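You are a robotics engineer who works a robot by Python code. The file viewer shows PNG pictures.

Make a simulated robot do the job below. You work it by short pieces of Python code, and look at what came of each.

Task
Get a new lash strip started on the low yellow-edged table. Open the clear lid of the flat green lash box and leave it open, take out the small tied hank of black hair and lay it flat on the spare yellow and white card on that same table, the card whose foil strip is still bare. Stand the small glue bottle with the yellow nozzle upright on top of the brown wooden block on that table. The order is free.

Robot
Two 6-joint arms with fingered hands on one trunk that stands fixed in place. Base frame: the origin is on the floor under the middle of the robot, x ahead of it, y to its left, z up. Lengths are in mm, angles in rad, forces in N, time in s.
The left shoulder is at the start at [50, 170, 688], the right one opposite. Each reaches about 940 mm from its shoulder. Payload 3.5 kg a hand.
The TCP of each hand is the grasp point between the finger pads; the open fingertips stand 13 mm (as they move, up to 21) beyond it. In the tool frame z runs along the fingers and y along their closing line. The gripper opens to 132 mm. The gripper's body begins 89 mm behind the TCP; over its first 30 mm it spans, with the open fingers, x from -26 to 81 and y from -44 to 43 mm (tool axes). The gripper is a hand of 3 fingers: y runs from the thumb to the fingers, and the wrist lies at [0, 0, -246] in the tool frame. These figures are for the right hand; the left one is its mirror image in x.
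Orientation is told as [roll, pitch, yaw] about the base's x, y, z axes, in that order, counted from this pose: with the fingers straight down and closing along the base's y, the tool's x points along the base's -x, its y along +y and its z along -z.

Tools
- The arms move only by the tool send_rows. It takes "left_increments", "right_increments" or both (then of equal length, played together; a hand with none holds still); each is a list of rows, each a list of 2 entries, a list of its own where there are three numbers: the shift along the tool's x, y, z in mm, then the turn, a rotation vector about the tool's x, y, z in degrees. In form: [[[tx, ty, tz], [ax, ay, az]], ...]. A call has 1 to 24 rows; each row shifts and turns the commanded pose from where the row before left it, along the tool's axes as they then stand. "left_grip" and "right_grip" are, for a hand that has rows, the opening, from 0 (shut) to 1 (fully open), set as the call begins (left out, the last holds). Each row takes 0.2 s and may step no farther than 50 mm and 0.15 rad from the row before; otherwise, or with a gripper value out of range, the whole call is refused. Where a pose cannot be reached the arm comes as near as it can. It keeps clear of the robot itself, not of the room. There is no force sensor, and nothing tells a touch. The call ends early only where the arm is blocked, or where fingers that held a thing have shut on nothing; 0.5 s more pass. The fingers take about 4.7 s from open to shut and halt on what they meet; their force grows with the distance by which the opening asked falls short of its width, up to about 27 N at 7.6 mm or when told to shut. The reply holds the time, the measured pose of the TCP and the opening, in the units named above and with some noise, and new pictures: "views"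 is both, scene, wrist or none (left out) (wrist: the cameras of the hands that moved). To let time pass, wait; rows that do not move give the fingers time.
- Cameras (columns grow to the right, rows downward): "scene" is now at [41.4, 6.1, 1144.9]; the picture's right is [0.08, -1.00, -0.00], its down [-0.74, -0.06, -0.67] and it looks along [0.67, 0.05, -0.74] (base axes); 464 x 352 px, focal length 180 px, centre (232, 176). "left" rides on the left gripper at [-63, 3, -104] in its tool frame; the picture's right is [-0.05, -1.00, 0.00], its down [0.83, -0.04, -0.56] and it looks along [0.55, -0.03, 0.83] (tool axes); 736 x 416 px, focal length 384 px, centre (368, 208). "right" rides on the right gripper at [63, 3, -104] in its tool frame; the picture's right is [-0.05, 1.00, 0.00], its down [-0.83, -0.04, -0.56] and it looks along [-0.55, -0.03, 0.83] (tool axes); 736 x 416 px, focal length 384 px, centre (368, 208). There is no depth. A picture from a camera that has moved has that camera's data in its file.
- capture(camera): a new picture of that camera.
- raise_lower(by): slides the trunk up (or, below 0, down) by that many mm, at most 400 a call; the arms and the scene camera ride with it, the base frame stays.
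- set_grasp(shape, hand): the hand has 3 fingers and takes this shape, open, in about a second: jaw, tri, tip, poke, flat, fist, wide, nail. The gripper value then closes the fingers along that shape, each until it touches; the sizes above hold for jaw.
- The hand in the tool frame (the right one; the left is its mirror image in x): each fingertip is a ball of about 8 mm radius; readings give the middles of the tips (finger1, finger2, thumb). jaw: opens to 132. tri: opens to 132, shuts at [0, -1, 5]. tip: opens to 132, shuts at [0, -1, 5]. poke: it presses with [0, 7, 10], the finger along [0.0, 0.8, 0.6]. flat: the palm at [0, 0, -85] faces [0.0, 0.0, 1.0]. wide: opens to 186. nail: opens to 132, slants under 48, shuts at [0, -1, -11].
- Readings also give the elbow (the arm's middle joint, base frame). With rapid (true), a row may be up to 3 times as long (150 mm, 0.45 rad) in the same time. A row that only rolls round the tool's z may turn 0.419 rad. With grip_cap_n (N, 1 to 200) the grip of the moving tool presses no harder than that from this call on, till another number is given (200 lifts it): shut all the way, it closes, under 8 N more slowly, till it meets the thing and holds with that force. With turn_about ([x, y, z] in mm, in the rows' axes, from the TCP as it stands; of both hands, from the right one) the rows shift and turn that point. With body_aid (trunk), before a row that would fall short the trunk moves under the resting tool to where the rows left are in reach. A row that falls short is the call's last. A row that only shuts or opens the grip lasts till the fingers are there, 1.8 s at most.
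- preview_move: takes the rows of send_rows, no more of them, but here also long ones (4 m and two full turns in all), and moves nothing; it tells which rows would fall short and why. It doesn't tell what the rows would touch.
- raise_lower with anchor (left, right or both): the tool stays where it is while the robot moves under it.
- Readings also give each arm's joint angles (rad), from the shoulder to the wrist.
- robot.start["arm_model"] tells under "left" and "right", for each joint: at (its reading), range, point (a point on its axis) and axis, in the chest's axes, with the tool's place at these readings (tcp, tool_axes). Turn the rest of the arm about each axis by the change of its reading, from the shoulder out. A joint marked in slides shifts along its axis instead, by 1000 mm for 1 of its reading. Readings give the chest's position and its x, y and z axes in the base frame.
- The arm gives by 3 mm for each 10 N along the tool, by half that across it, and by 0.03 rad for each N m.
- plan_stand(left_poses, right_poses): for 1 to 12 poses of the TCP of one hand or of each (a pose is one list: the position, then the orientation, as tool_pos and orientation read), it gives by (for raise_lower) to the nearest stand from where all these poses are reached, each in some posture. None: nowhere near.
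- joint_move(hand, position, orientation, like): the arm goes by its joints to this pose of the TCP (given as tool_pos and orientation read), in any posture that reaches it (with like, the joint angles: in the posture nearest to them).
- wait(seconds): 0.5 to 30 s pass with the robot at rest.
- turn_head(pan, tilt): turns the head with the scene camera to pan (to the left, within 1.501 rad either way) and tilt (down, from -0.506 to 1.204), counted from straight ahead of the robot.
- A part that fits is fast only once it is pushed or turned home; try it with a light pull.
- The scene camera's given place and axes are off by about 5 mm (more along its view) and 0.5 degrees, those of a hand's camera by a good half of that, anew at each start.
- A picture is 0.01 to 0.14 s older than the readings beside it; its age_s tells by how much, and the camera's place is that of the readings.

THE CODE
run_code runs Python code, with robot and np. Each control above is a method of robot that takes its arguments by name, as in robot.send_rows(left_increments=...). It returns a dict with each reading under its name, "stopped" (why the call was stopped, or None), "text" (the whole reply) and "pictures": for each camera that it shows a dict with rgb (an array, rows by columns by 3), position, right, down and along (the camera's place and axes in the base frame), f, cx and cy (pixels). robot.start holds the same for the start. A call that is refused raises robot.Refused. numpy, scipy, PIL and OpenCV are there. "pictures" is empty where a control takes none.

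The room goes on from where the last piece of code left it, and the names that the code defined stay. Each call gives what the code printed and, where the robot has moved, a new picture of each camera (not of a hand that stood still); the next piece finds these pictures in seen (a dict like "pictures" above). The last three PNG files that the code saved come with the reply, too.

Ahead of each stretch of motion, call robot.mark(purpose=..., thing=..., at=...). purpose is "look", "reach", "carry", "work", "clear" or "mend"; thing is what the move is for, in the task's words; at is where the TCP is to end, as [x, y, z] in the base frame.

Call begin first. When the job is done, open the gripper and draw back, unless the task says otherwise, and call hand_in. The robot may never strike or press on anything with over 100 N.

Request:
begin()

```text
The code runs in /workdir/runs/start0.
time_s: 0.0
left_tool_pos: [525.7, 90.0, 481.9]
left_orientation: [0.001, 0.0, 0.001]
left_width: 131.9
left_shape: jaw
left_fingertips: [[-12.0, 74.5, 5.3], [11.8, 74.4, 5.6], [0.2, -74.7, 4.1]]
left_joint angles: [-0.168, 1.656, 0.0, 0.063, 0.0, -1.655, 1.738]
left_elbow: [424.2, 104.8, 719.2]
right_tool_pos: [514.5, -367.1, 511.2]
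right_orientation: [-0.002, -0.001, 0.0]
right_width: 131.6
right_shape: jaw
right_fingertips: [[11.4, 74.1, 5.2], [-12.0, 74.4, 4.4], [0.8, -75.2, 3.3]]
right_joint angles: [0.401, 1.709, 0.0, 0.089, 0.0, -1.709, -1.972]
right_elbow: [426.1, -329.7, 747.2]
trunk travel left (down, up): [-173.0, 537.0]
chest position: [0.3, -0.3, 687.1]
chest axes: [[1.0, 0.0, -0.0001], [0.0, 1.0, 0.0003], [0.0001, -0.0003, 1.0]]
head pan, tilt: [0.079, 0.831]
at 0 s; pictures: scene, right, left
```

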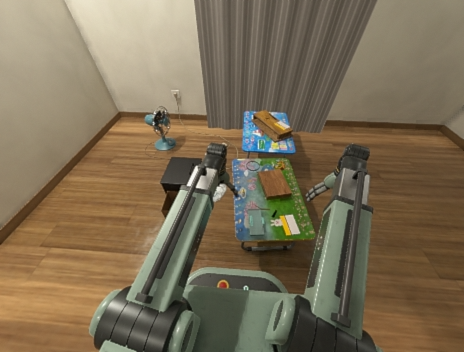

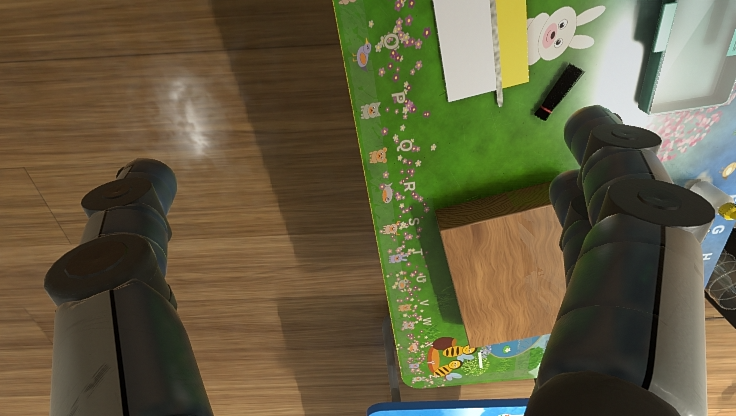

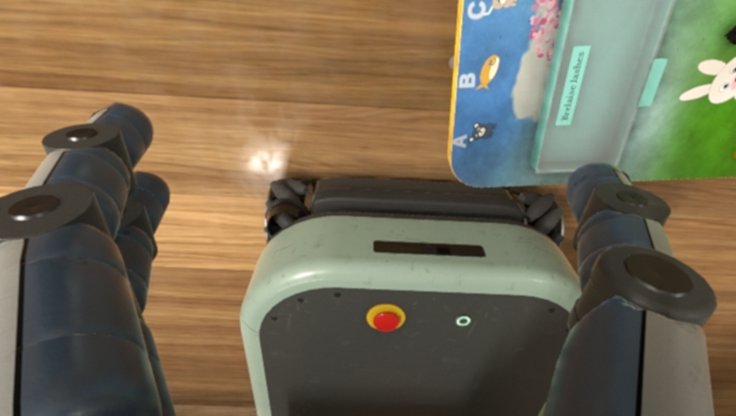

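```python
from PIL import Image
import json
s=robot.start
print(s.keys())
for k,p in s['pictures'].items():
    print(k,{a:(b if a!='rgb' else b.shape) for a,b in p.items()})
print(s['arm_model'])
def crop(p,box,scale,name):
    im=Image.fromarray(np.asarray(p['rgb']).astype(np.uint8)).crop(box)
    im=im.resize((int(im.width*scale),int(im.height*scale)),Image.BICUBIC); im.save(name)
crop(s['pictures']['scene'],(200,100,340,260),7,'a.png')
crop(s['pictures']['right'],(330,0,736,416),2.5,'b.png')
crop(s['pictures']['left'],(430,0,736,220),3.5,'c.png')
```

```text
dict_keys(['stopped', 'text', 'time_s', 'left_tool_pos', 'left_orientation', 'left_width', 'left_shape', 'left_fingertips', 'left_joint angles', 'left_elbow', 'right_tool_pos', 'right_orientation', 'right_width', 'right_shape', 'right_fingertips', 'right_joint angles', 'right_elbow', 'trunk travel left (down, up)', 'chest position', 'chest axes', 'head pan, tilt', 'pictures', 'arm_model'])
scene {'position': array([  41.4,    6.1, 1144.9]), 'right': array([ 7.870e-02, -9.969e-01, -3.000e-04]), 'down': array([-0.7365, -0.058 , -0.674 ]), 'along': array([ 0.6719,  0.0533, -0.7388]), 'f': 179.9, 'cx': 232.0, 'cy': 176.0, 'age_s': 0.026, 'rgb': (352, 464, 3)}
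right {'position': array([ 453.1, -362.9,  615.2]), 'right': array([0.0515, 0.9986, 0.0014]), 'down': array([ 0.8309, -0.0436,  0.5548]), 'along': array([ 0.5541, -0.0274, -0.832 ]), 'f': 384.0, 'cx': 368.0, 'cy': 208.0, 'age_s': 0.025, 'rgb': (416, 736, 3)}
left {'position': array([587.5,  92.6, 585.6]), 'right': array([ 5.200e-02, -9.987e-01,  3.000e-04]), 'down': array([-0.8305, -0.0431,  0.5553]), 'along': array([-0.5546, -0.0291, -0.8316]), 'f': 384.0, 'cx': 368.0, 'cy': 208.0, 'age_s': 0.035, 'rgb': (416, 736, 3)}
{'left': {'at': [-0.16755, 1.65544, 0.00017, 0.06353, 0.0, -1.65527, 1.73817], 'range': [[-1.8675, 1.8675], [0.66323, 2.40855], [0.0, 0.0], [0.0, 0.27925], [-2.86234, 2.86234], [-2.00713, 2.00713], [-3.00197, 3.00197]], 'point': [[50.0, 170.2, -129.3], [50.0, 170.2, 0.7], [344.7, 120.4, 26.1], [426.8, 106.5, 33.2], [426.8, 106.5, 33.2], [525.1, 89.9, 41.6], [525.1, 89.9, -23.4]], 'axis': [[-0.0001, 0.0003, 1.0], [-0.1667, -0.986, 0.0003], [0.0, 0.0, 0.0], [0.9825, -0.1661, 0.0847], [-0.9825, 0.1661, -0.0847], [-0.1667, -0.986, 0.0003], [-0.0003, 0.0004, 1.0]], 'slides': [False, False, False, True, False, False, False], 'tcp': [525.2, 89.8, -204.7], 'tool_axes': [[-1.0, 0.0001, -0.0003], [0.0001, 1.0, -0.0004], [0.0003, -0.0004, -1.0]]}, 'right': {'at': [0.40108, 1.70833, 0.0, 0.08971, 0.0, -1.70833, -1.97187], 'range': [[-1.8675, 1.8675], [0.66323, 2.40855], [0.0, 0.0], [0.0, 0.27925], [-2.86234, 2.86234], [-2.00713, 2.00713], [-3.00197, 3.00197]], 'point': [[50.0, -169.8, -129.2], [50.0, -169.8, 0.8], [323.5, -285.8, 41.9], [423.5, -328.2, 57.0], [423.5, -328.2, 57.0], [514.7, -366.9, 70.7], [514.7, -366.9, 5.7]], 'axis': [[0.0001, -0.0003, -1.0], [-0.3905, -0.9206, 0.0003], [0.0, 0.0, 0.0], [0.9119, -0.3867, 0.1373], [0.9119, -0.3867, 0.1373], [-0.3905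, -0.9206, 0.0003], [0.0, -0.0004, -1.0]], 'slides': [False, False, False, True, False, False, False], 'tcp': [514.7, -367.0, -175.6], 'tool_axes': [[-1.0, 0.0001, 0.0], [0.0001, 1.0, -0.0004], [0.0, -0.0004, -1.0]]}}
at 0 s; pictures: a.png, b.png, c.png
```

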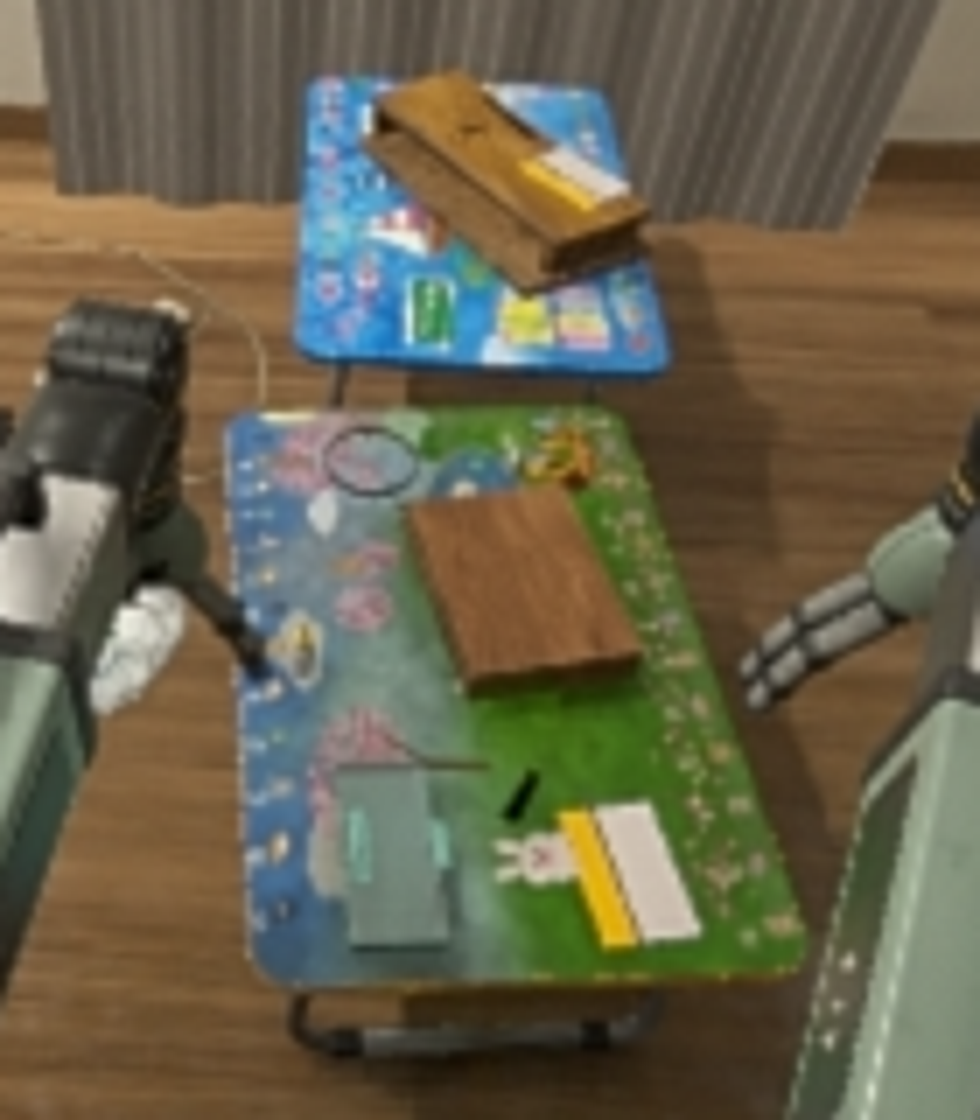

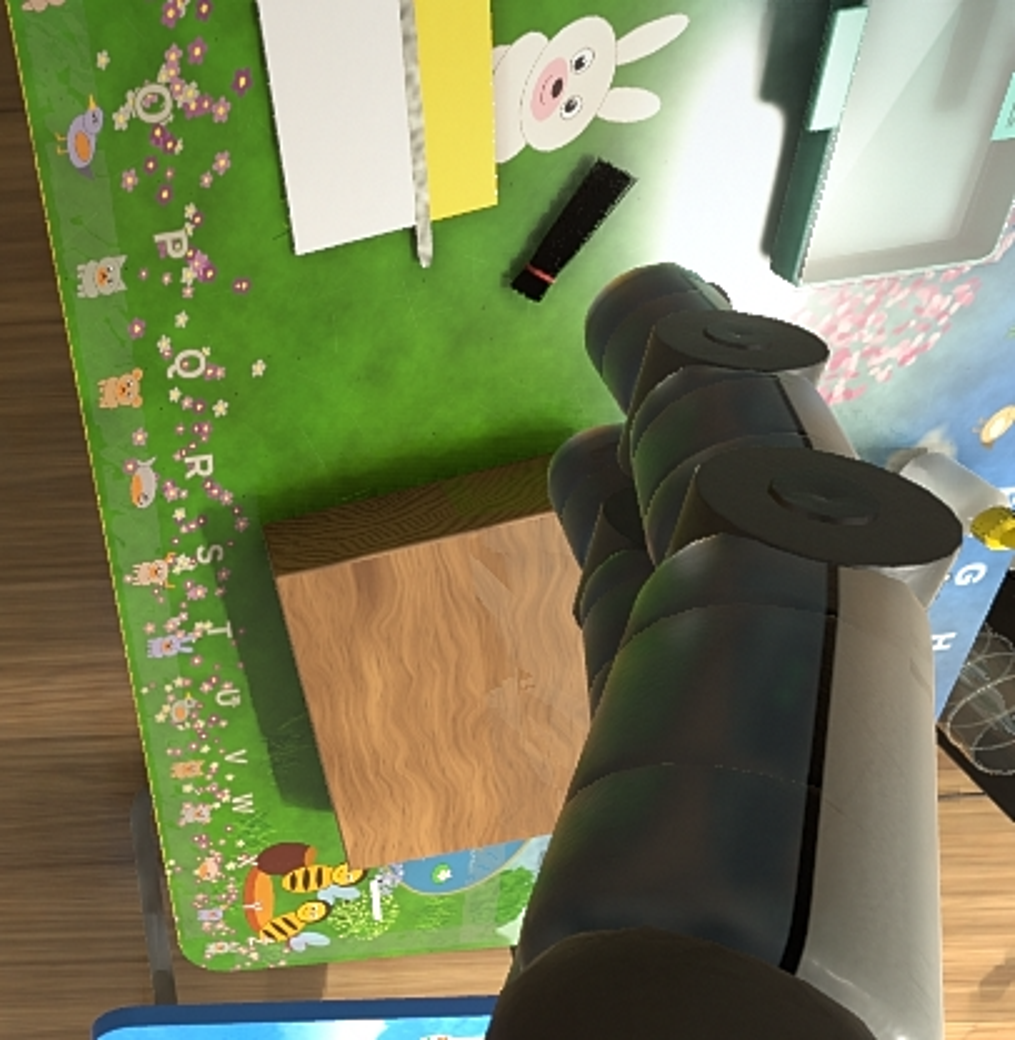

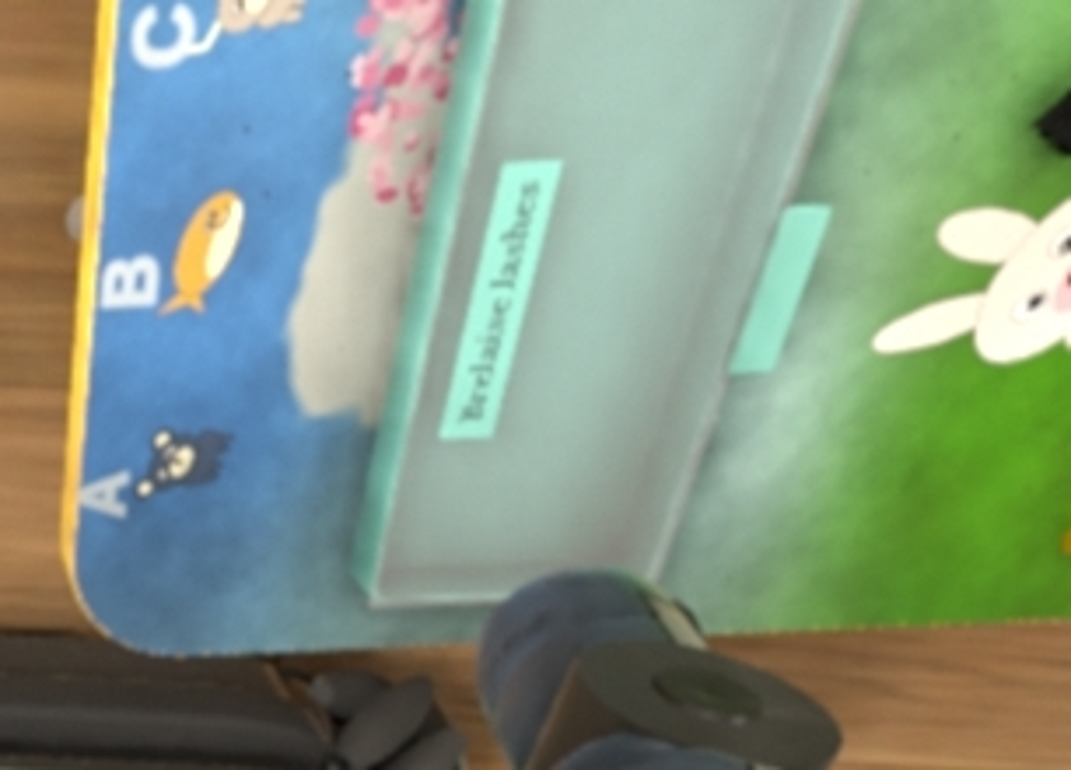

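```python
import cv2
from scipy.spatial.transform import Rotation as Rot
def ray(p,u,v):
    d=np.array(p['along'])+np.array(p['right'])*(u-p['cx'])/p['f']+np.array(p['down'])*(v-p['cy'])/p['f']
    return np.array(p['position'],float),d/np.linalg.norm(d)
def onz(p,u,v,z):
    o,d=ray(p,u,v); return o+d*(z-o[2])/d[2]
def tri(*obs):
    A=np.zeros((3,3));b=np.zeros(3)
    for p,u,v in obs:
        o,d=ray(p,u,v);M=np.eye(3)-np.outer(d,d);A+=M;b+=M@o
    X=np.linalg.solve(A,b)
    res=[np.linalg.norm(np.cross(X-ray(p,u,v)[0],ray(p,u,v)[1])) for p,u,v in obs]
    return X.round(1),np.round(res,1)
def proj(p,X):
    d=np.array(X,float)-p['position'];z=d@p['along']
    return np.array([p['cx']+p['f']*(d@p['right'])/z,p['cy']+p['f']*(d@p['down'])/z])
def avg(cam,n=8):
    ps=[robot.capture(camera=cam)['pictures'][cam] for i in range(n)]
    p=dict(ps[-1]);p['rgb']=np.mean([q['rgb'].astype(float) for q in ps],0)
    for k in ['position','right','down','along']: p[k]=np.mean([q[k] for q in ps],0)
    return p
S0=avg('scene');R0=avg('right');L0=avg('left')
crop(S0,(222,150,322,250),10,'a.png')
crop(R0,(500,0,736,240),4.5,'b.png')
crop(L0,(430,0,736,220),3.5,'c.png')
print(tri((R0,330+688/2.5,17/2.5),(L0,430+874/3.5,348/3.5)))
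print(tri((R0,330+661/2.5,105/2.5),(L0,430+938/3.5,238/3.5)))
print(tri((R0,330+808/2.5,132/2.5),(L0,430+832/3.5,205/3.5)))
print(tri((R0,330+836/2.5,10/2.5),(L0,430+778/3.5,372/3.5)))
```

```text
(array([ 499. , -173.3,  268.2]), array([0.7, 0.7]))
(array([ 525. , -174.9,  268.7]), array([1., 1.]))
(array([ 533. , -134.2,  285.6]), array([0.2, 0.2]))
(array([ 497.3, -138.9,  286.5]), array([0.3, 0.3]))
at 0 s; pictures: a.png, b.png, c.png
```

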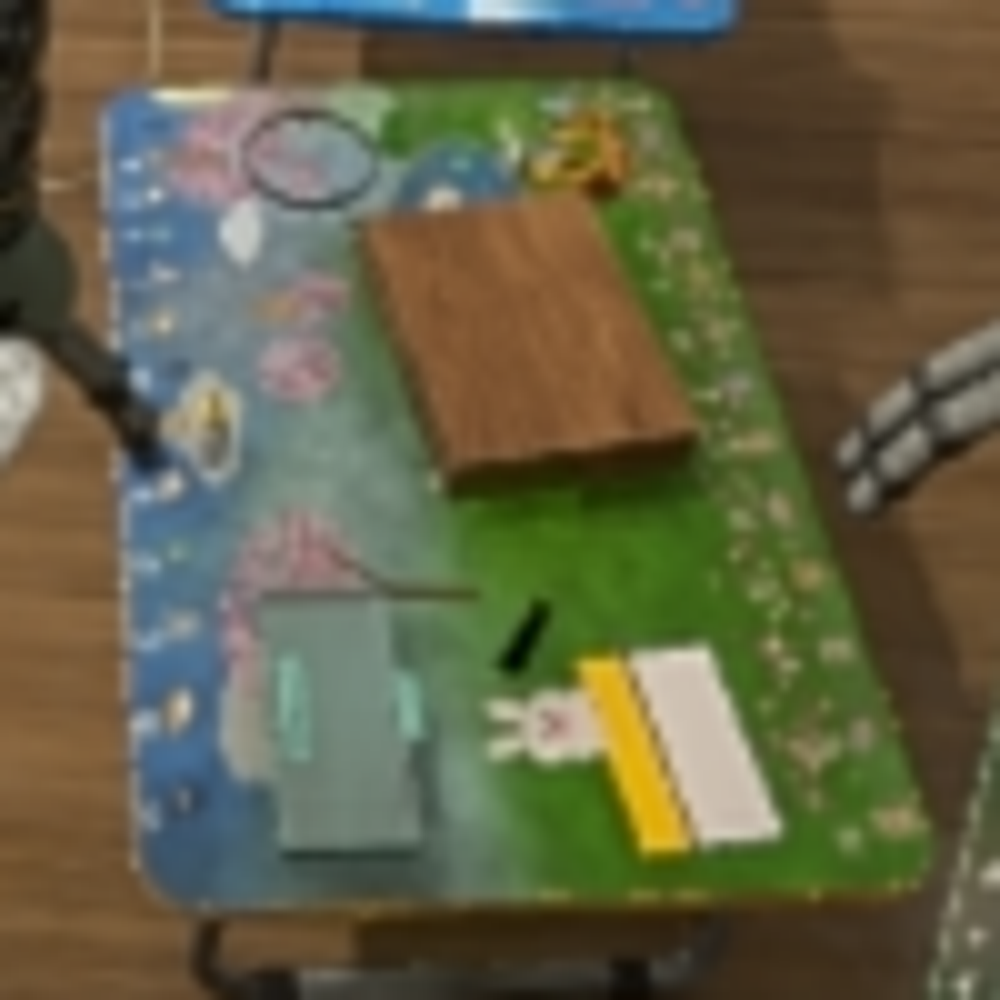

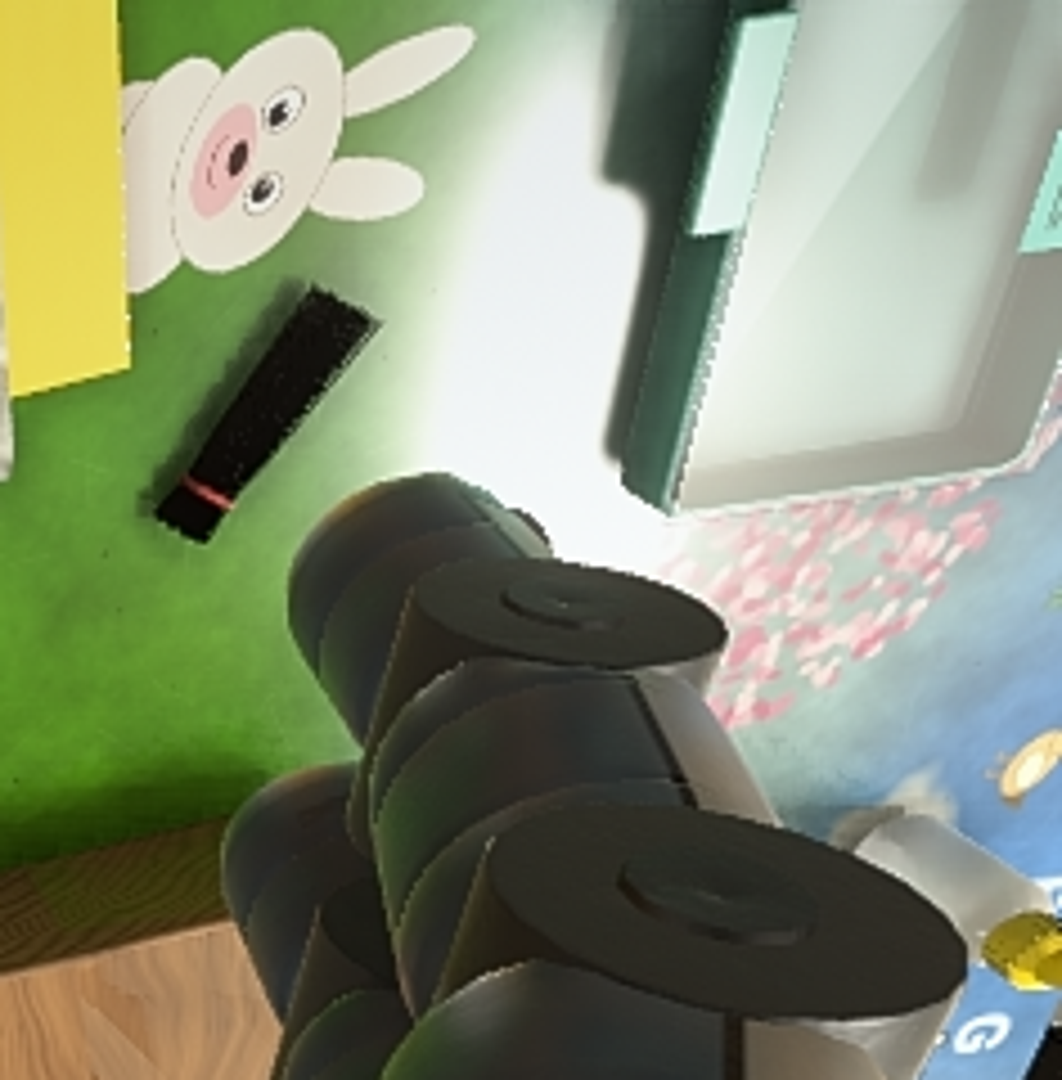

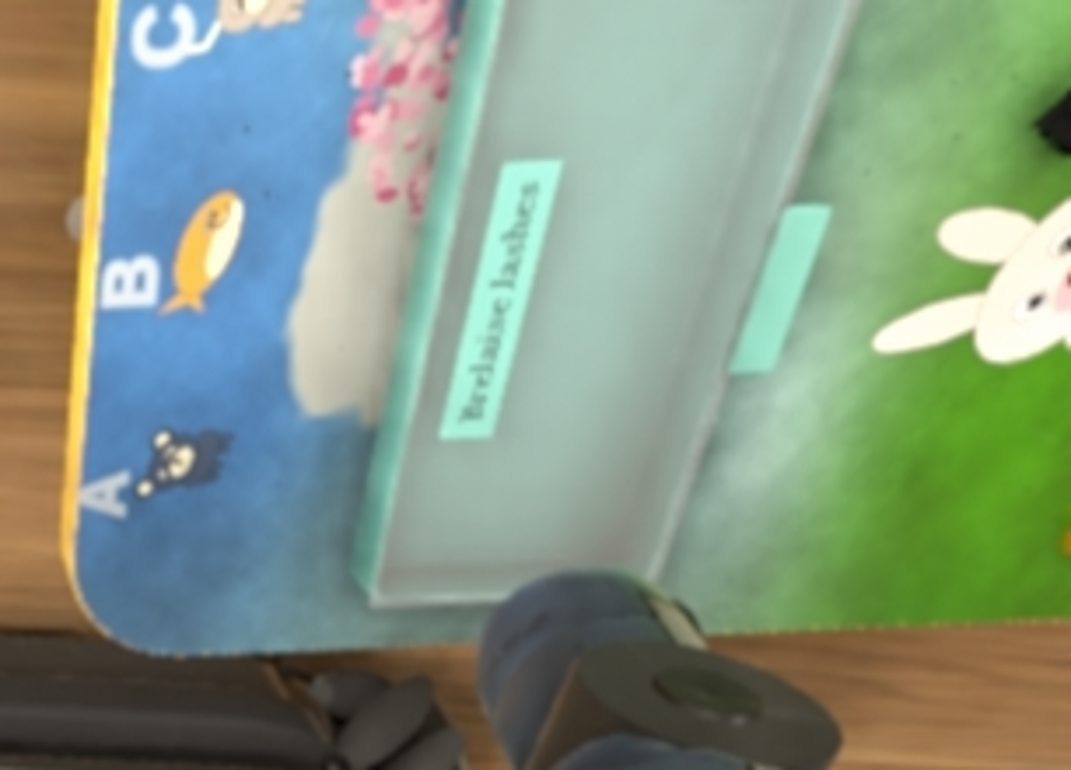

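```python
from PIL import ImageDraw
def ortho(p,z,xr,yr,sc,name=None,grid=20):
    # picture: up=+x, right=-y
    xs=np.arange(xr[1],xr[0],-1/sc); ys=np.arange(yr[1],yr[0],-1/sc)
    X,Y=np.meshgrid(xs,ys,indexing='ij')
    D=np.stack([X,Y,np.full_like(X,z)],-1)-p['position']
    zz=D@p['along']
    u=p['cx']+p['f']*(D@p['right'])/zz-0.5; v=p['cy']+p['f']*(D@p['down'])/zz-0.5
    u[zz<=0]=-10
    im=cv2.remap(np.asarray(p['rgb']).astype(np.float32),u.astype(np.float32),v.astype(np.float32),cv2.INTER_CUBIC)
    im=Image.fromarray(im.clip(0,255).astype(np.uint8)); d=ImageDraw.Draw(im,'RGBA')
    if grid:
        for x in range(int(np.ceil(xr[0]/grid)*grid),int(xr[1]),grid):
            r=(xr[1]-x)*sc; d.line([(0,r),(im.width,r)],fill=(255,0,0,70)); d.text((2,r),str(x),fill=(255,0,0,255))
        for y in range(int(np.ceil(yr[0]/grid)*grid),int(yr[1]),grid):
            c=(yr[1]-y)*sc; d.line([(c,0),(c,im.height)],fill=(255,0,0,70)); d.text((c+2,2),str(y),fill=(255,0,0,255))
    if name: im.save(name)
    return im
ortho(L0,286,(420,620),(-220,0),5,'a.png')
ortho(R0,286,(420,620),(-220,0),5,'b.png')
ortho(S0,268.5,(380,1060),(-440,60),1.6,'c.png',50)
```

```text
at 0 s; pictures: a.png, b.png, c.png
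```

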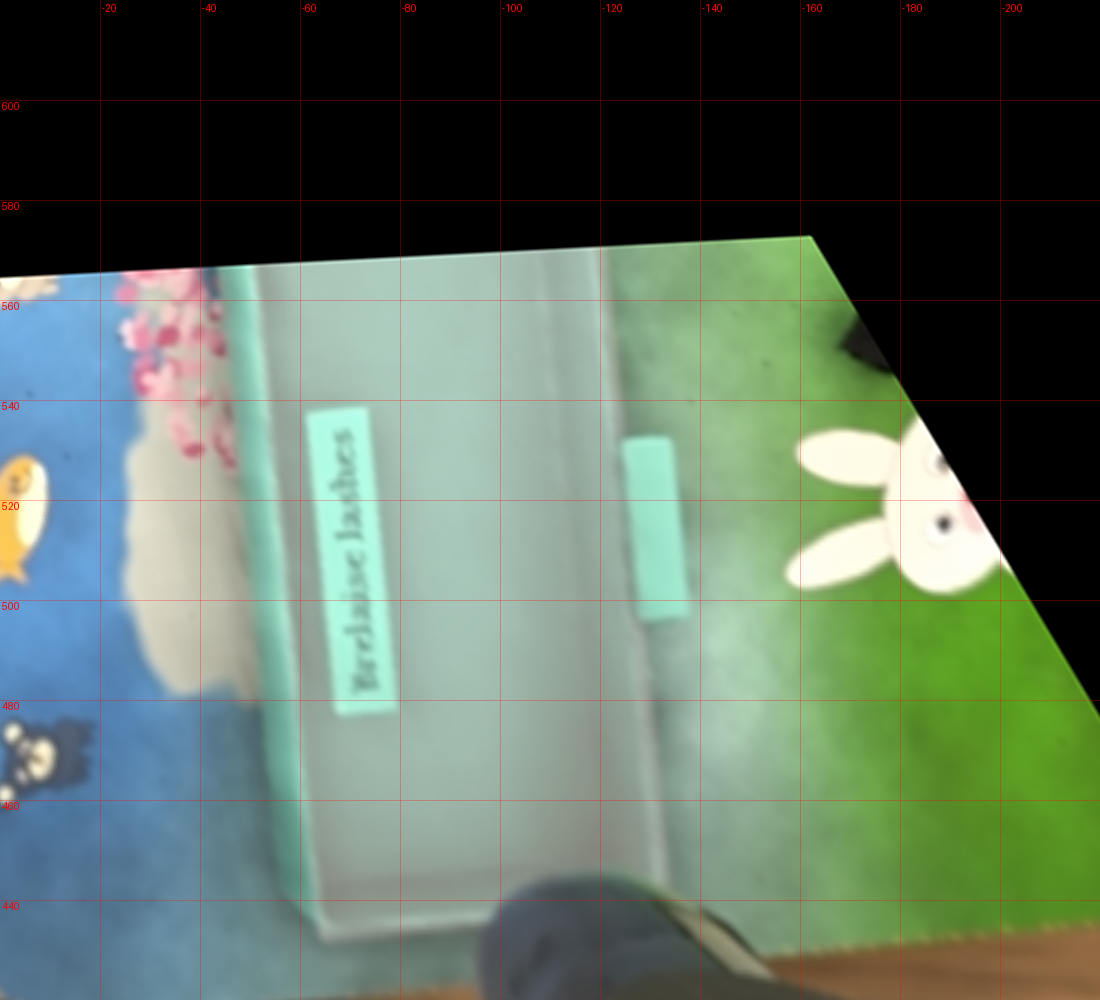

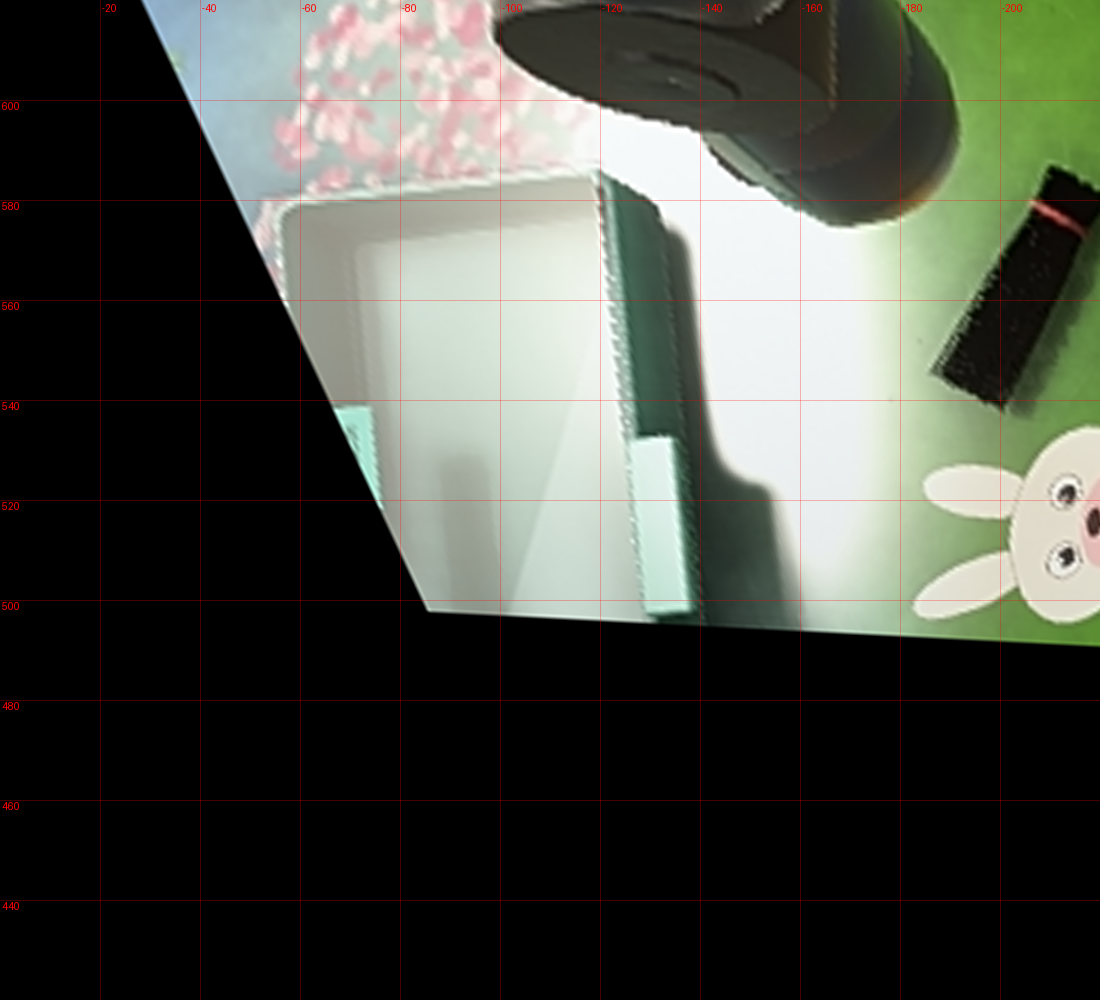

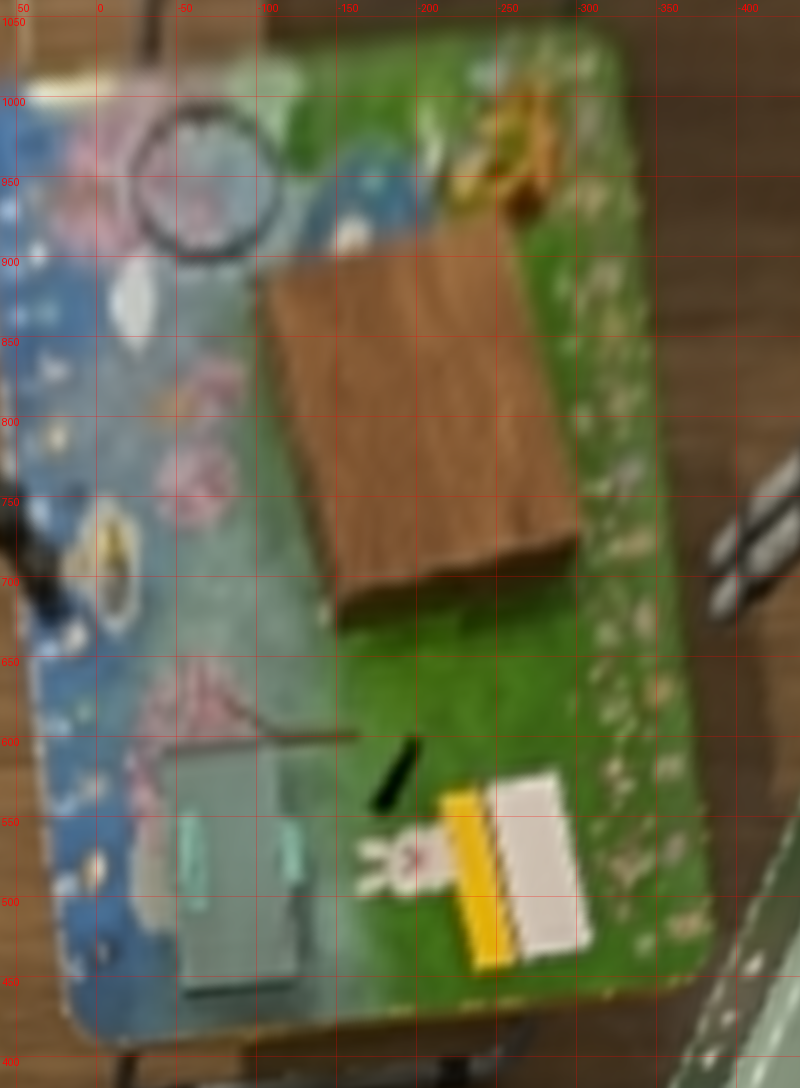

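```python
robot.mark(purpose="reach",thing="clear lid of the lash box",at=[517,-165,300])
r=robot.set_grasp(shape='poke',hand='right')
print(r['text'])
S=avg('scene',6);crop(S,(280,130,400,230),8,'a.png')
```

```text
time_s: 1.6
left_tool_pos: [525.8, 89.8, 482.2]
left_orientation: [0.001, 0.0, 0.001]
left_width: 131.9
left_shape: jaw
left_fingertips: [[-12.0, 74.5, 5.3], [11.8, 74.4, 5.6], [0.2, -74.7, 4.1]]
left_joint angles: [-0.168, 1.656, 0.0, 0.065, 0.0, -1.656, 1.738]
left_elbow: [424.6, 108.3, 723.5]
right_tool_pos: [514.5, -367.3, 511.4]
right_orientation: [-0.002, -0.001, 0.0]
right_width: 0.0
right_shape: poke
right_fingertips: [[11.6, 15.9, -18.6], [-12.0, 15.5, -18.1], [-0.1, 24.7, -15.5]]
right_joint angles: [0.401, 1.709, 0.0, 0.089, 0.0, -1.709, -1.972]
right_elbow: [423.4, -329.2, 739.7]
trunk travel left (down, up): [-173.0, 537.0]
chest position: [0.3, -0.3, 687.1]
chest axes: [[1.0, 0.0, -0.0001], [0.0, 1.0, 0.0003], [0.0001, -0.0003, 1.0]]
head pan, tilt: [0.079, 0.831]
at 2 s; pictures: scene, right, a.png
```

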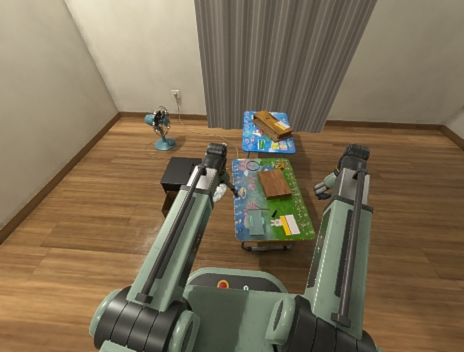

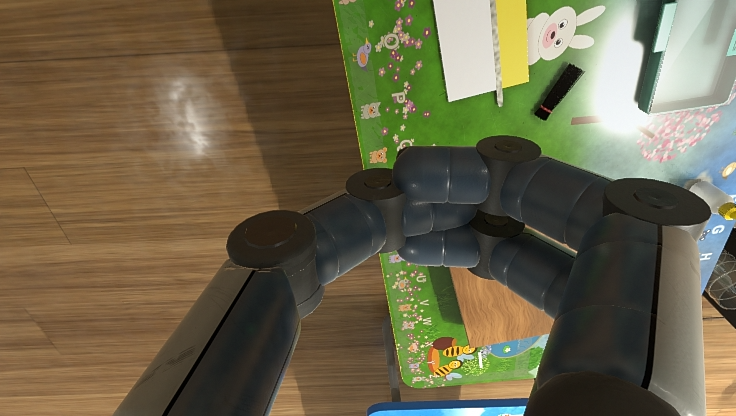

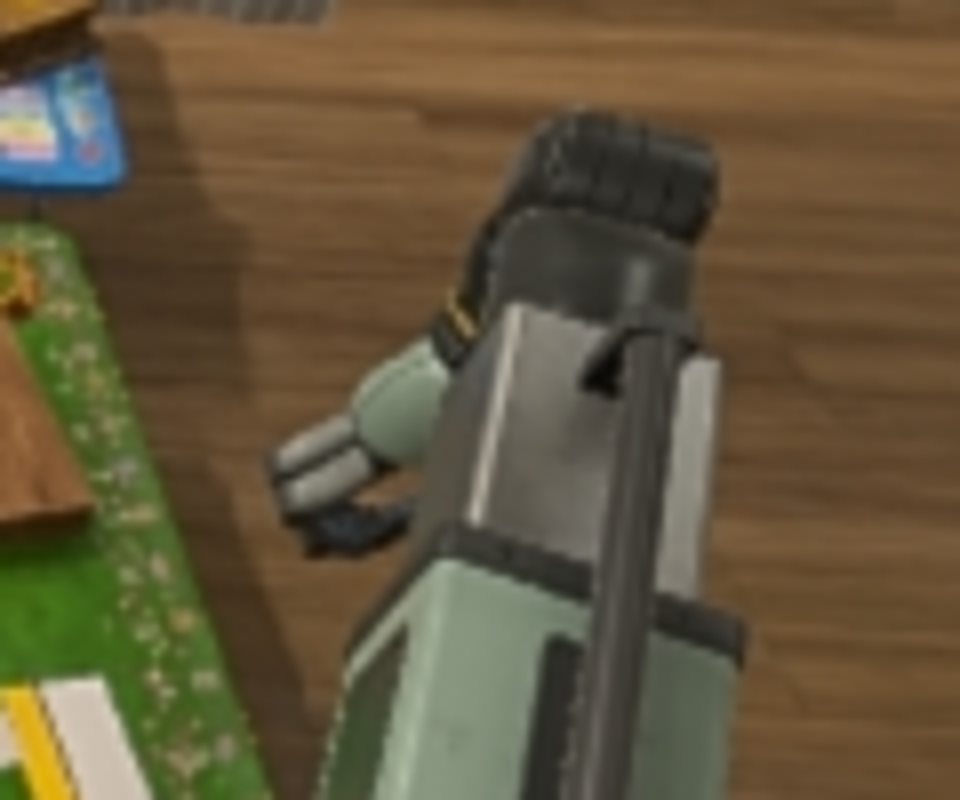

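```python
r=robot.capture(camera='right')
print(r['text'])
R1=avg('right',6);crop(R1,(200,60,736,360),2,'a.png')
```

```text
taken
at 2 s; pictures: a.png
```

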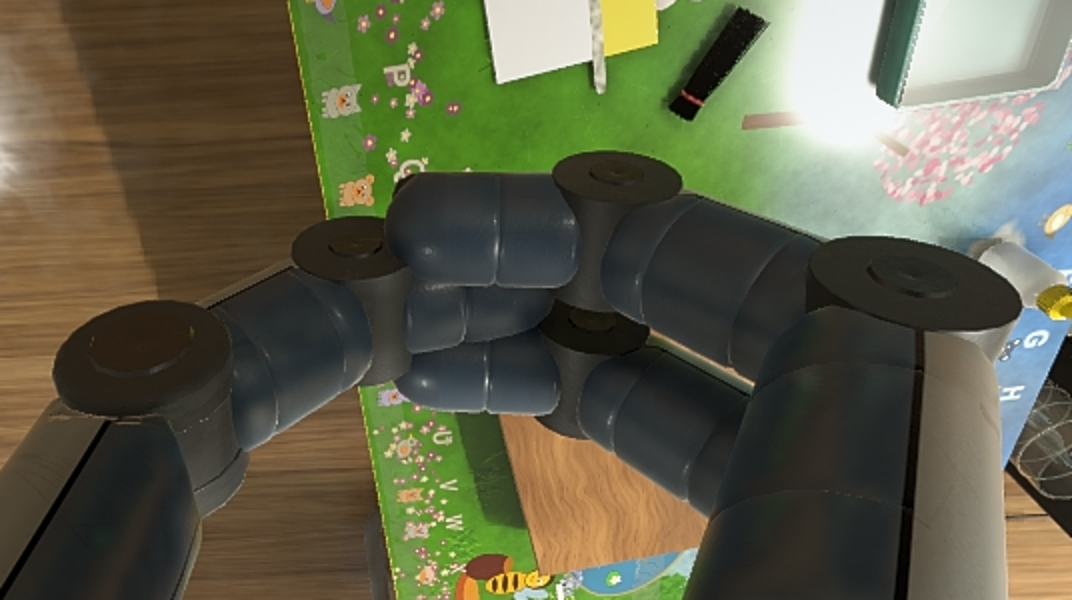

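```python
r=robot.wait(seconds=1.0)
print(r['right_fingertips'],r['right_width'],r['time_s'])
```

```text
[[11.6, 18.8, -22.3], [-12.6, 19.0, -21.6], [-0.1, 26.8, -19.8]] 0.0 2.6
at 3 s; pictures: scene
```

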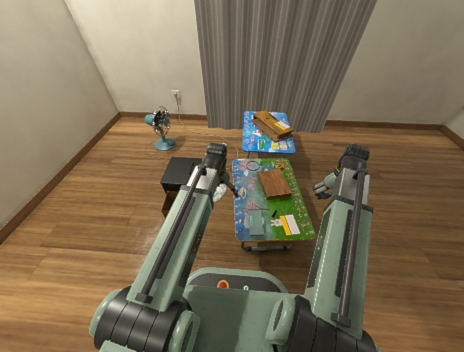

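```python
R2=avg('right',6);crop(R2,(200,60,736,360),2,'a.png')
TC=dict(position=np.array([63,3,-104.]),right=np.array([-0.0515,0.9986,0]),down=np.array([-0.8309,-0.0436,-0.5548]),along=np.array([-0.5541,-0.0285,0.832]),f=384.,cx=368.,cy=208.)
def onx(p,u,v,x):
    o,d=ray(p,u,v); return (o+d*(x-o[0])/d[0]).round(1)
for x in (21,22,23):
    print(x,'open f1',onx(TC,624,136,x),onx(TC,661,200,x+1),'thumb',onx(TC,118,191,x-11),onx(TC,102,265,x-10))
    print('  poke f1',onx(TC,508,148,x),onx(TC,657,199,x+1),'thumb',onx(TC,378,181,x-11),onx(TC,271,236,x-10))
print(proj(TC,[11.4,74.1,5.2]),proj(TC,[0.8,-75.2,3.3]),proj(TC,[11.6,15.9,-18.6]))
ortho(R2,268.5,(470,720),(-330,-100),4,'b.png')
```

```text
21 open f1 [ 21.   65.7 -13.1] [ 22.   55.3 -44. ] thumb [ 10.  -71.1 -10.2] [ 11.  -55.9 -43.3]
  poke f1 [ 21.   35.5 -16.9] [ 22.   54.8 -43.6] thumb [ 10.    3.1 -11.1] [ 11.  -21.5 -35.6]
22 open f1 [ 22.   64.2 -15.3] [ 23.   54.  -45.4] thumb [ 11.  -69.7 -11.9] [ 12.  -54.8 -44.4]
  poke f1 [ 22.   34.7 -19. ] [ 23.   53.5 -45.1] thumb [ 11.    3.1 -12.9] [ 12.  -21.1 -36.9]
23 open f1 [ 23.   62.7 -17.5] [ 24.   52.7 -46.9] thumb [ 12.  -68.3 -13.7] [ 13.  -53.6 -45.6]
  poke f1 [ 23.   33.9 -21.1] [ 24.   52.2 -46.5] thumb [ 12.    3.1 -14.6] [ 13.  -20.6 -38.2]
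[608.88496155 139.94563395] [139.71307225 194.46951162] [428.13308971 187.73199857]
at 3 s; pictures: a.png, b.png
```

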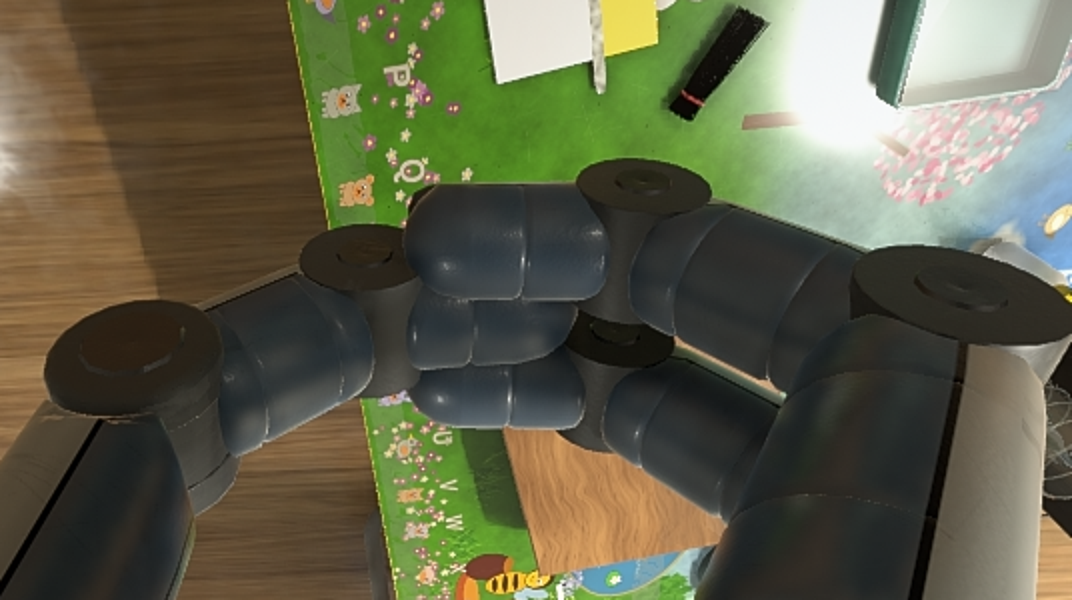

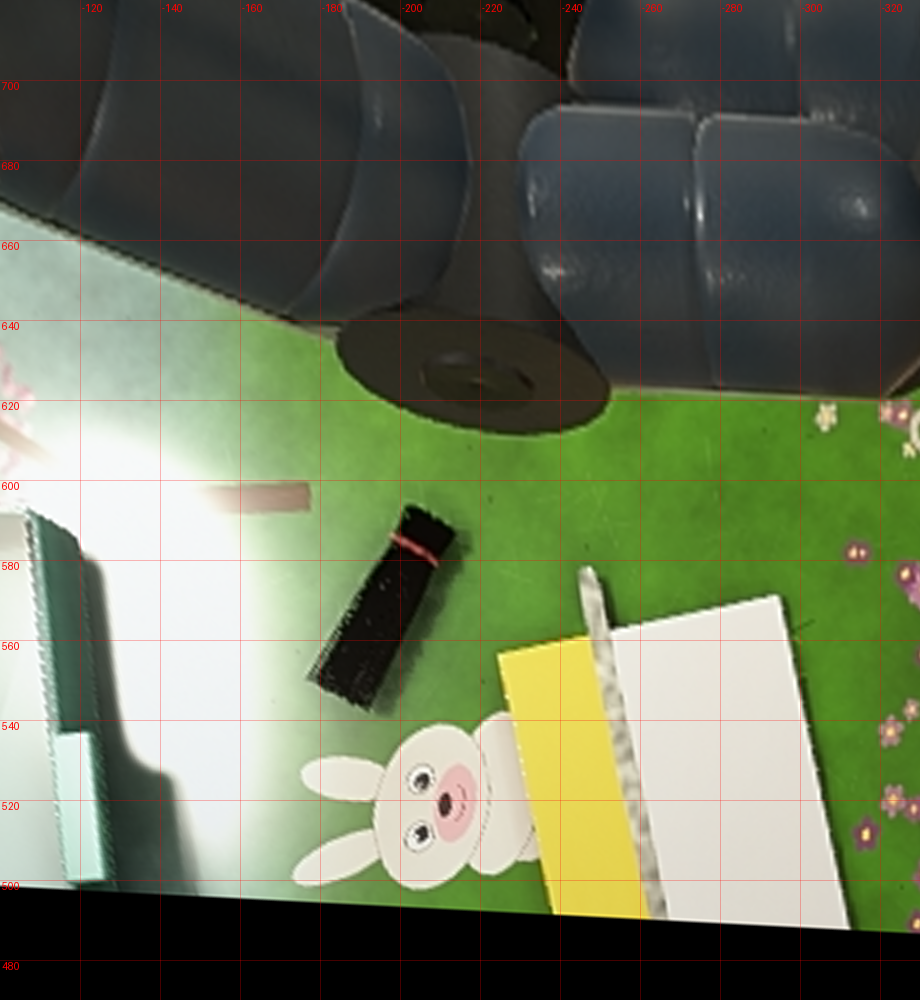

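```python
RZ=np.diag([-1.,1,-1])
def Rm(rpy): return Rot.from_euler('xyz',rpy).as_matrix()@RZ
def Rd(r,p,y): return Rm(np.radians([r,p,y]))
def rpy(R): return Rot.from_matrix(R@RZ).as_euler('xyz')
last=r
def pose(h,rr=None):
    rr=rr or last
    return np.array(rr[h+'_tool_pos'],float),Rm(rr[h+'_orientation'])
def seg(P0,R0_,P1,R1_,step=40,astep=0.13,ease=False):
    rv=Rot.from_matrix(R0_.T@R1_).as_rotvec()
    n=max(np.linalg.norm(np.array(P1)-P0)/step,np.linalg.norm(rv)/astep)
    n=max(1,int(np.ceil(n-1e-6)))
    return [(P0+(np.array(P1,float)-P0)*(i/n),R0_@Rot.from_rotvec(rv*i/n).as_matrix()) for i in range(1,n+1)]
def rows_for(h,wps,start=None):
    P,R=start or pose(h); rows=[]
    for wp in wps:
        st=wp[2] if len(wp)>2 else 40
        for Pn,Rn in seg(P,R,wp[0],wp[1],st):
            rows.append([(R.T@(Pn-P)).round(3).tolist(),np.degrees(Rot.from_matrix(R.T@Rn).as_rotvec()).round(4).tolist()])
            P,R=Pn,Rn
    return rows
def tips(h,rr=None):
    rr=rr or last
    P,R=pose(h,rr); return (P+np.array(rr[h+'_fingertips'])@R.T).round(1)
def show(h):
    print('t',last['time_s'],'stopped',last['stopped'],h,last[h+'_tool_pos'],np.degrees(last[h+'_orientation']).round(1),'w',last[h+'_width'])
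    print(' tips tool',last[h+'_fingertips'],' base',tips(h).tolist(),' q',last[h+'_joint angles'],'chest',last['chest position'])
def go(h,wps,grip=None,**kw):
    global last
    a={h+'_increments':rows_for(h,wps)}
    if grip is not None: a[h+'_grip']=grip
    last=robot.send_rows(**a,**kw); show(h); return last
def pv(h,wps):
    rows=rows_for(h,wps)
    print(len(rows),robot.preview_move(**{h+'_increments':rows})['text'])
last=robot.set_grasp(shape='nail',hand='right');show('right')
pv('right',[([512,-150,350],Rd(20,0,5.3)),([512,-130,290],Rd(25,0,5.3)),([508,-30,370],Rd(25,0,5.3))])
```

```text
t 3.5 stopped None right [514.5, -367.2, 511.4] [-0.1 -0.1  0. ] w 132.2
 tips tool [[12.1, 75.8, 5.7], [-12.4, 75.9, 6.2], [-0.2, -73.6, 6.3]]  base [[502.4, -291.4, 505.5], [526.9, -291.3, 505.1], [514.7, -440.8, 505.2]]  q [0.401, 1.709, 0.0, 0.089, 0.0, -1.709, -1.972] chest [0.3, -0.3, 687.1]
13 every row is in reach
right fingertips at the last pose, as now bent (base frame): [[489.0, 40.0, 398.0], [513.0, 42.0, 398.0], [514.0, -94.0, 334.0]]
at 4 s; pictures: scene, right
```

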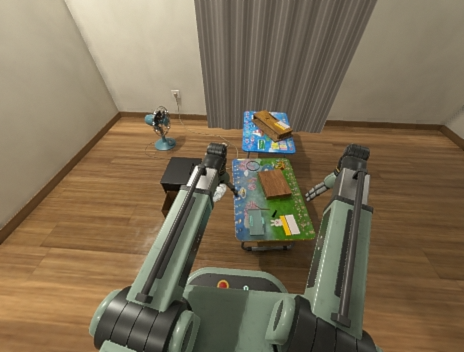

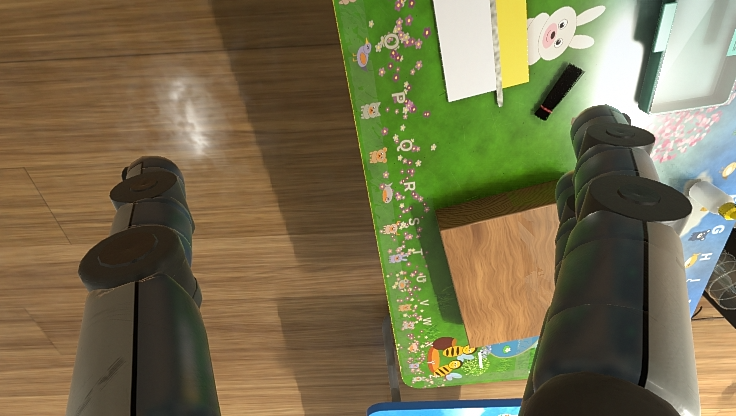

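```python
R3=avg('right',6)
robot.mark(purpose="reach",thing="clear lid of the lash box",at=[515,-140,335])
go('right',[([515,-140,335],Rd(22,0,5.3),24)],grip=0.3)
R4=avg('right',6);L4=avg('left',6)
crop(R4,(130,0,610,330),2.3,'a.png');crop(L4,(430,0,736,220),3.5,'b.png');crop(R3,(656,150,736,250),9,'c.png')
```

```text
t 6.5 stopped None right [516.3, -138.8, 335.5] [21.8  0.2  5.5] w 40.2
 tips tool [[12.5, 28.3, -11.0], [-12.1, 28.2, -10.9], [-0.2, -29.2, -12.5]]  base [[501.8, -117.9, 356.2], [526.3, -115.6, 356.0], [519.5, -170.4, 336.3]]  q [0.126, 1.319, 0.0, 0.073, 0.375, -1.419, -1.868] chest [0.4, -0.2, 687.1]
at 7 s; pictures: scene, right, a.png, b.png, c.png
```

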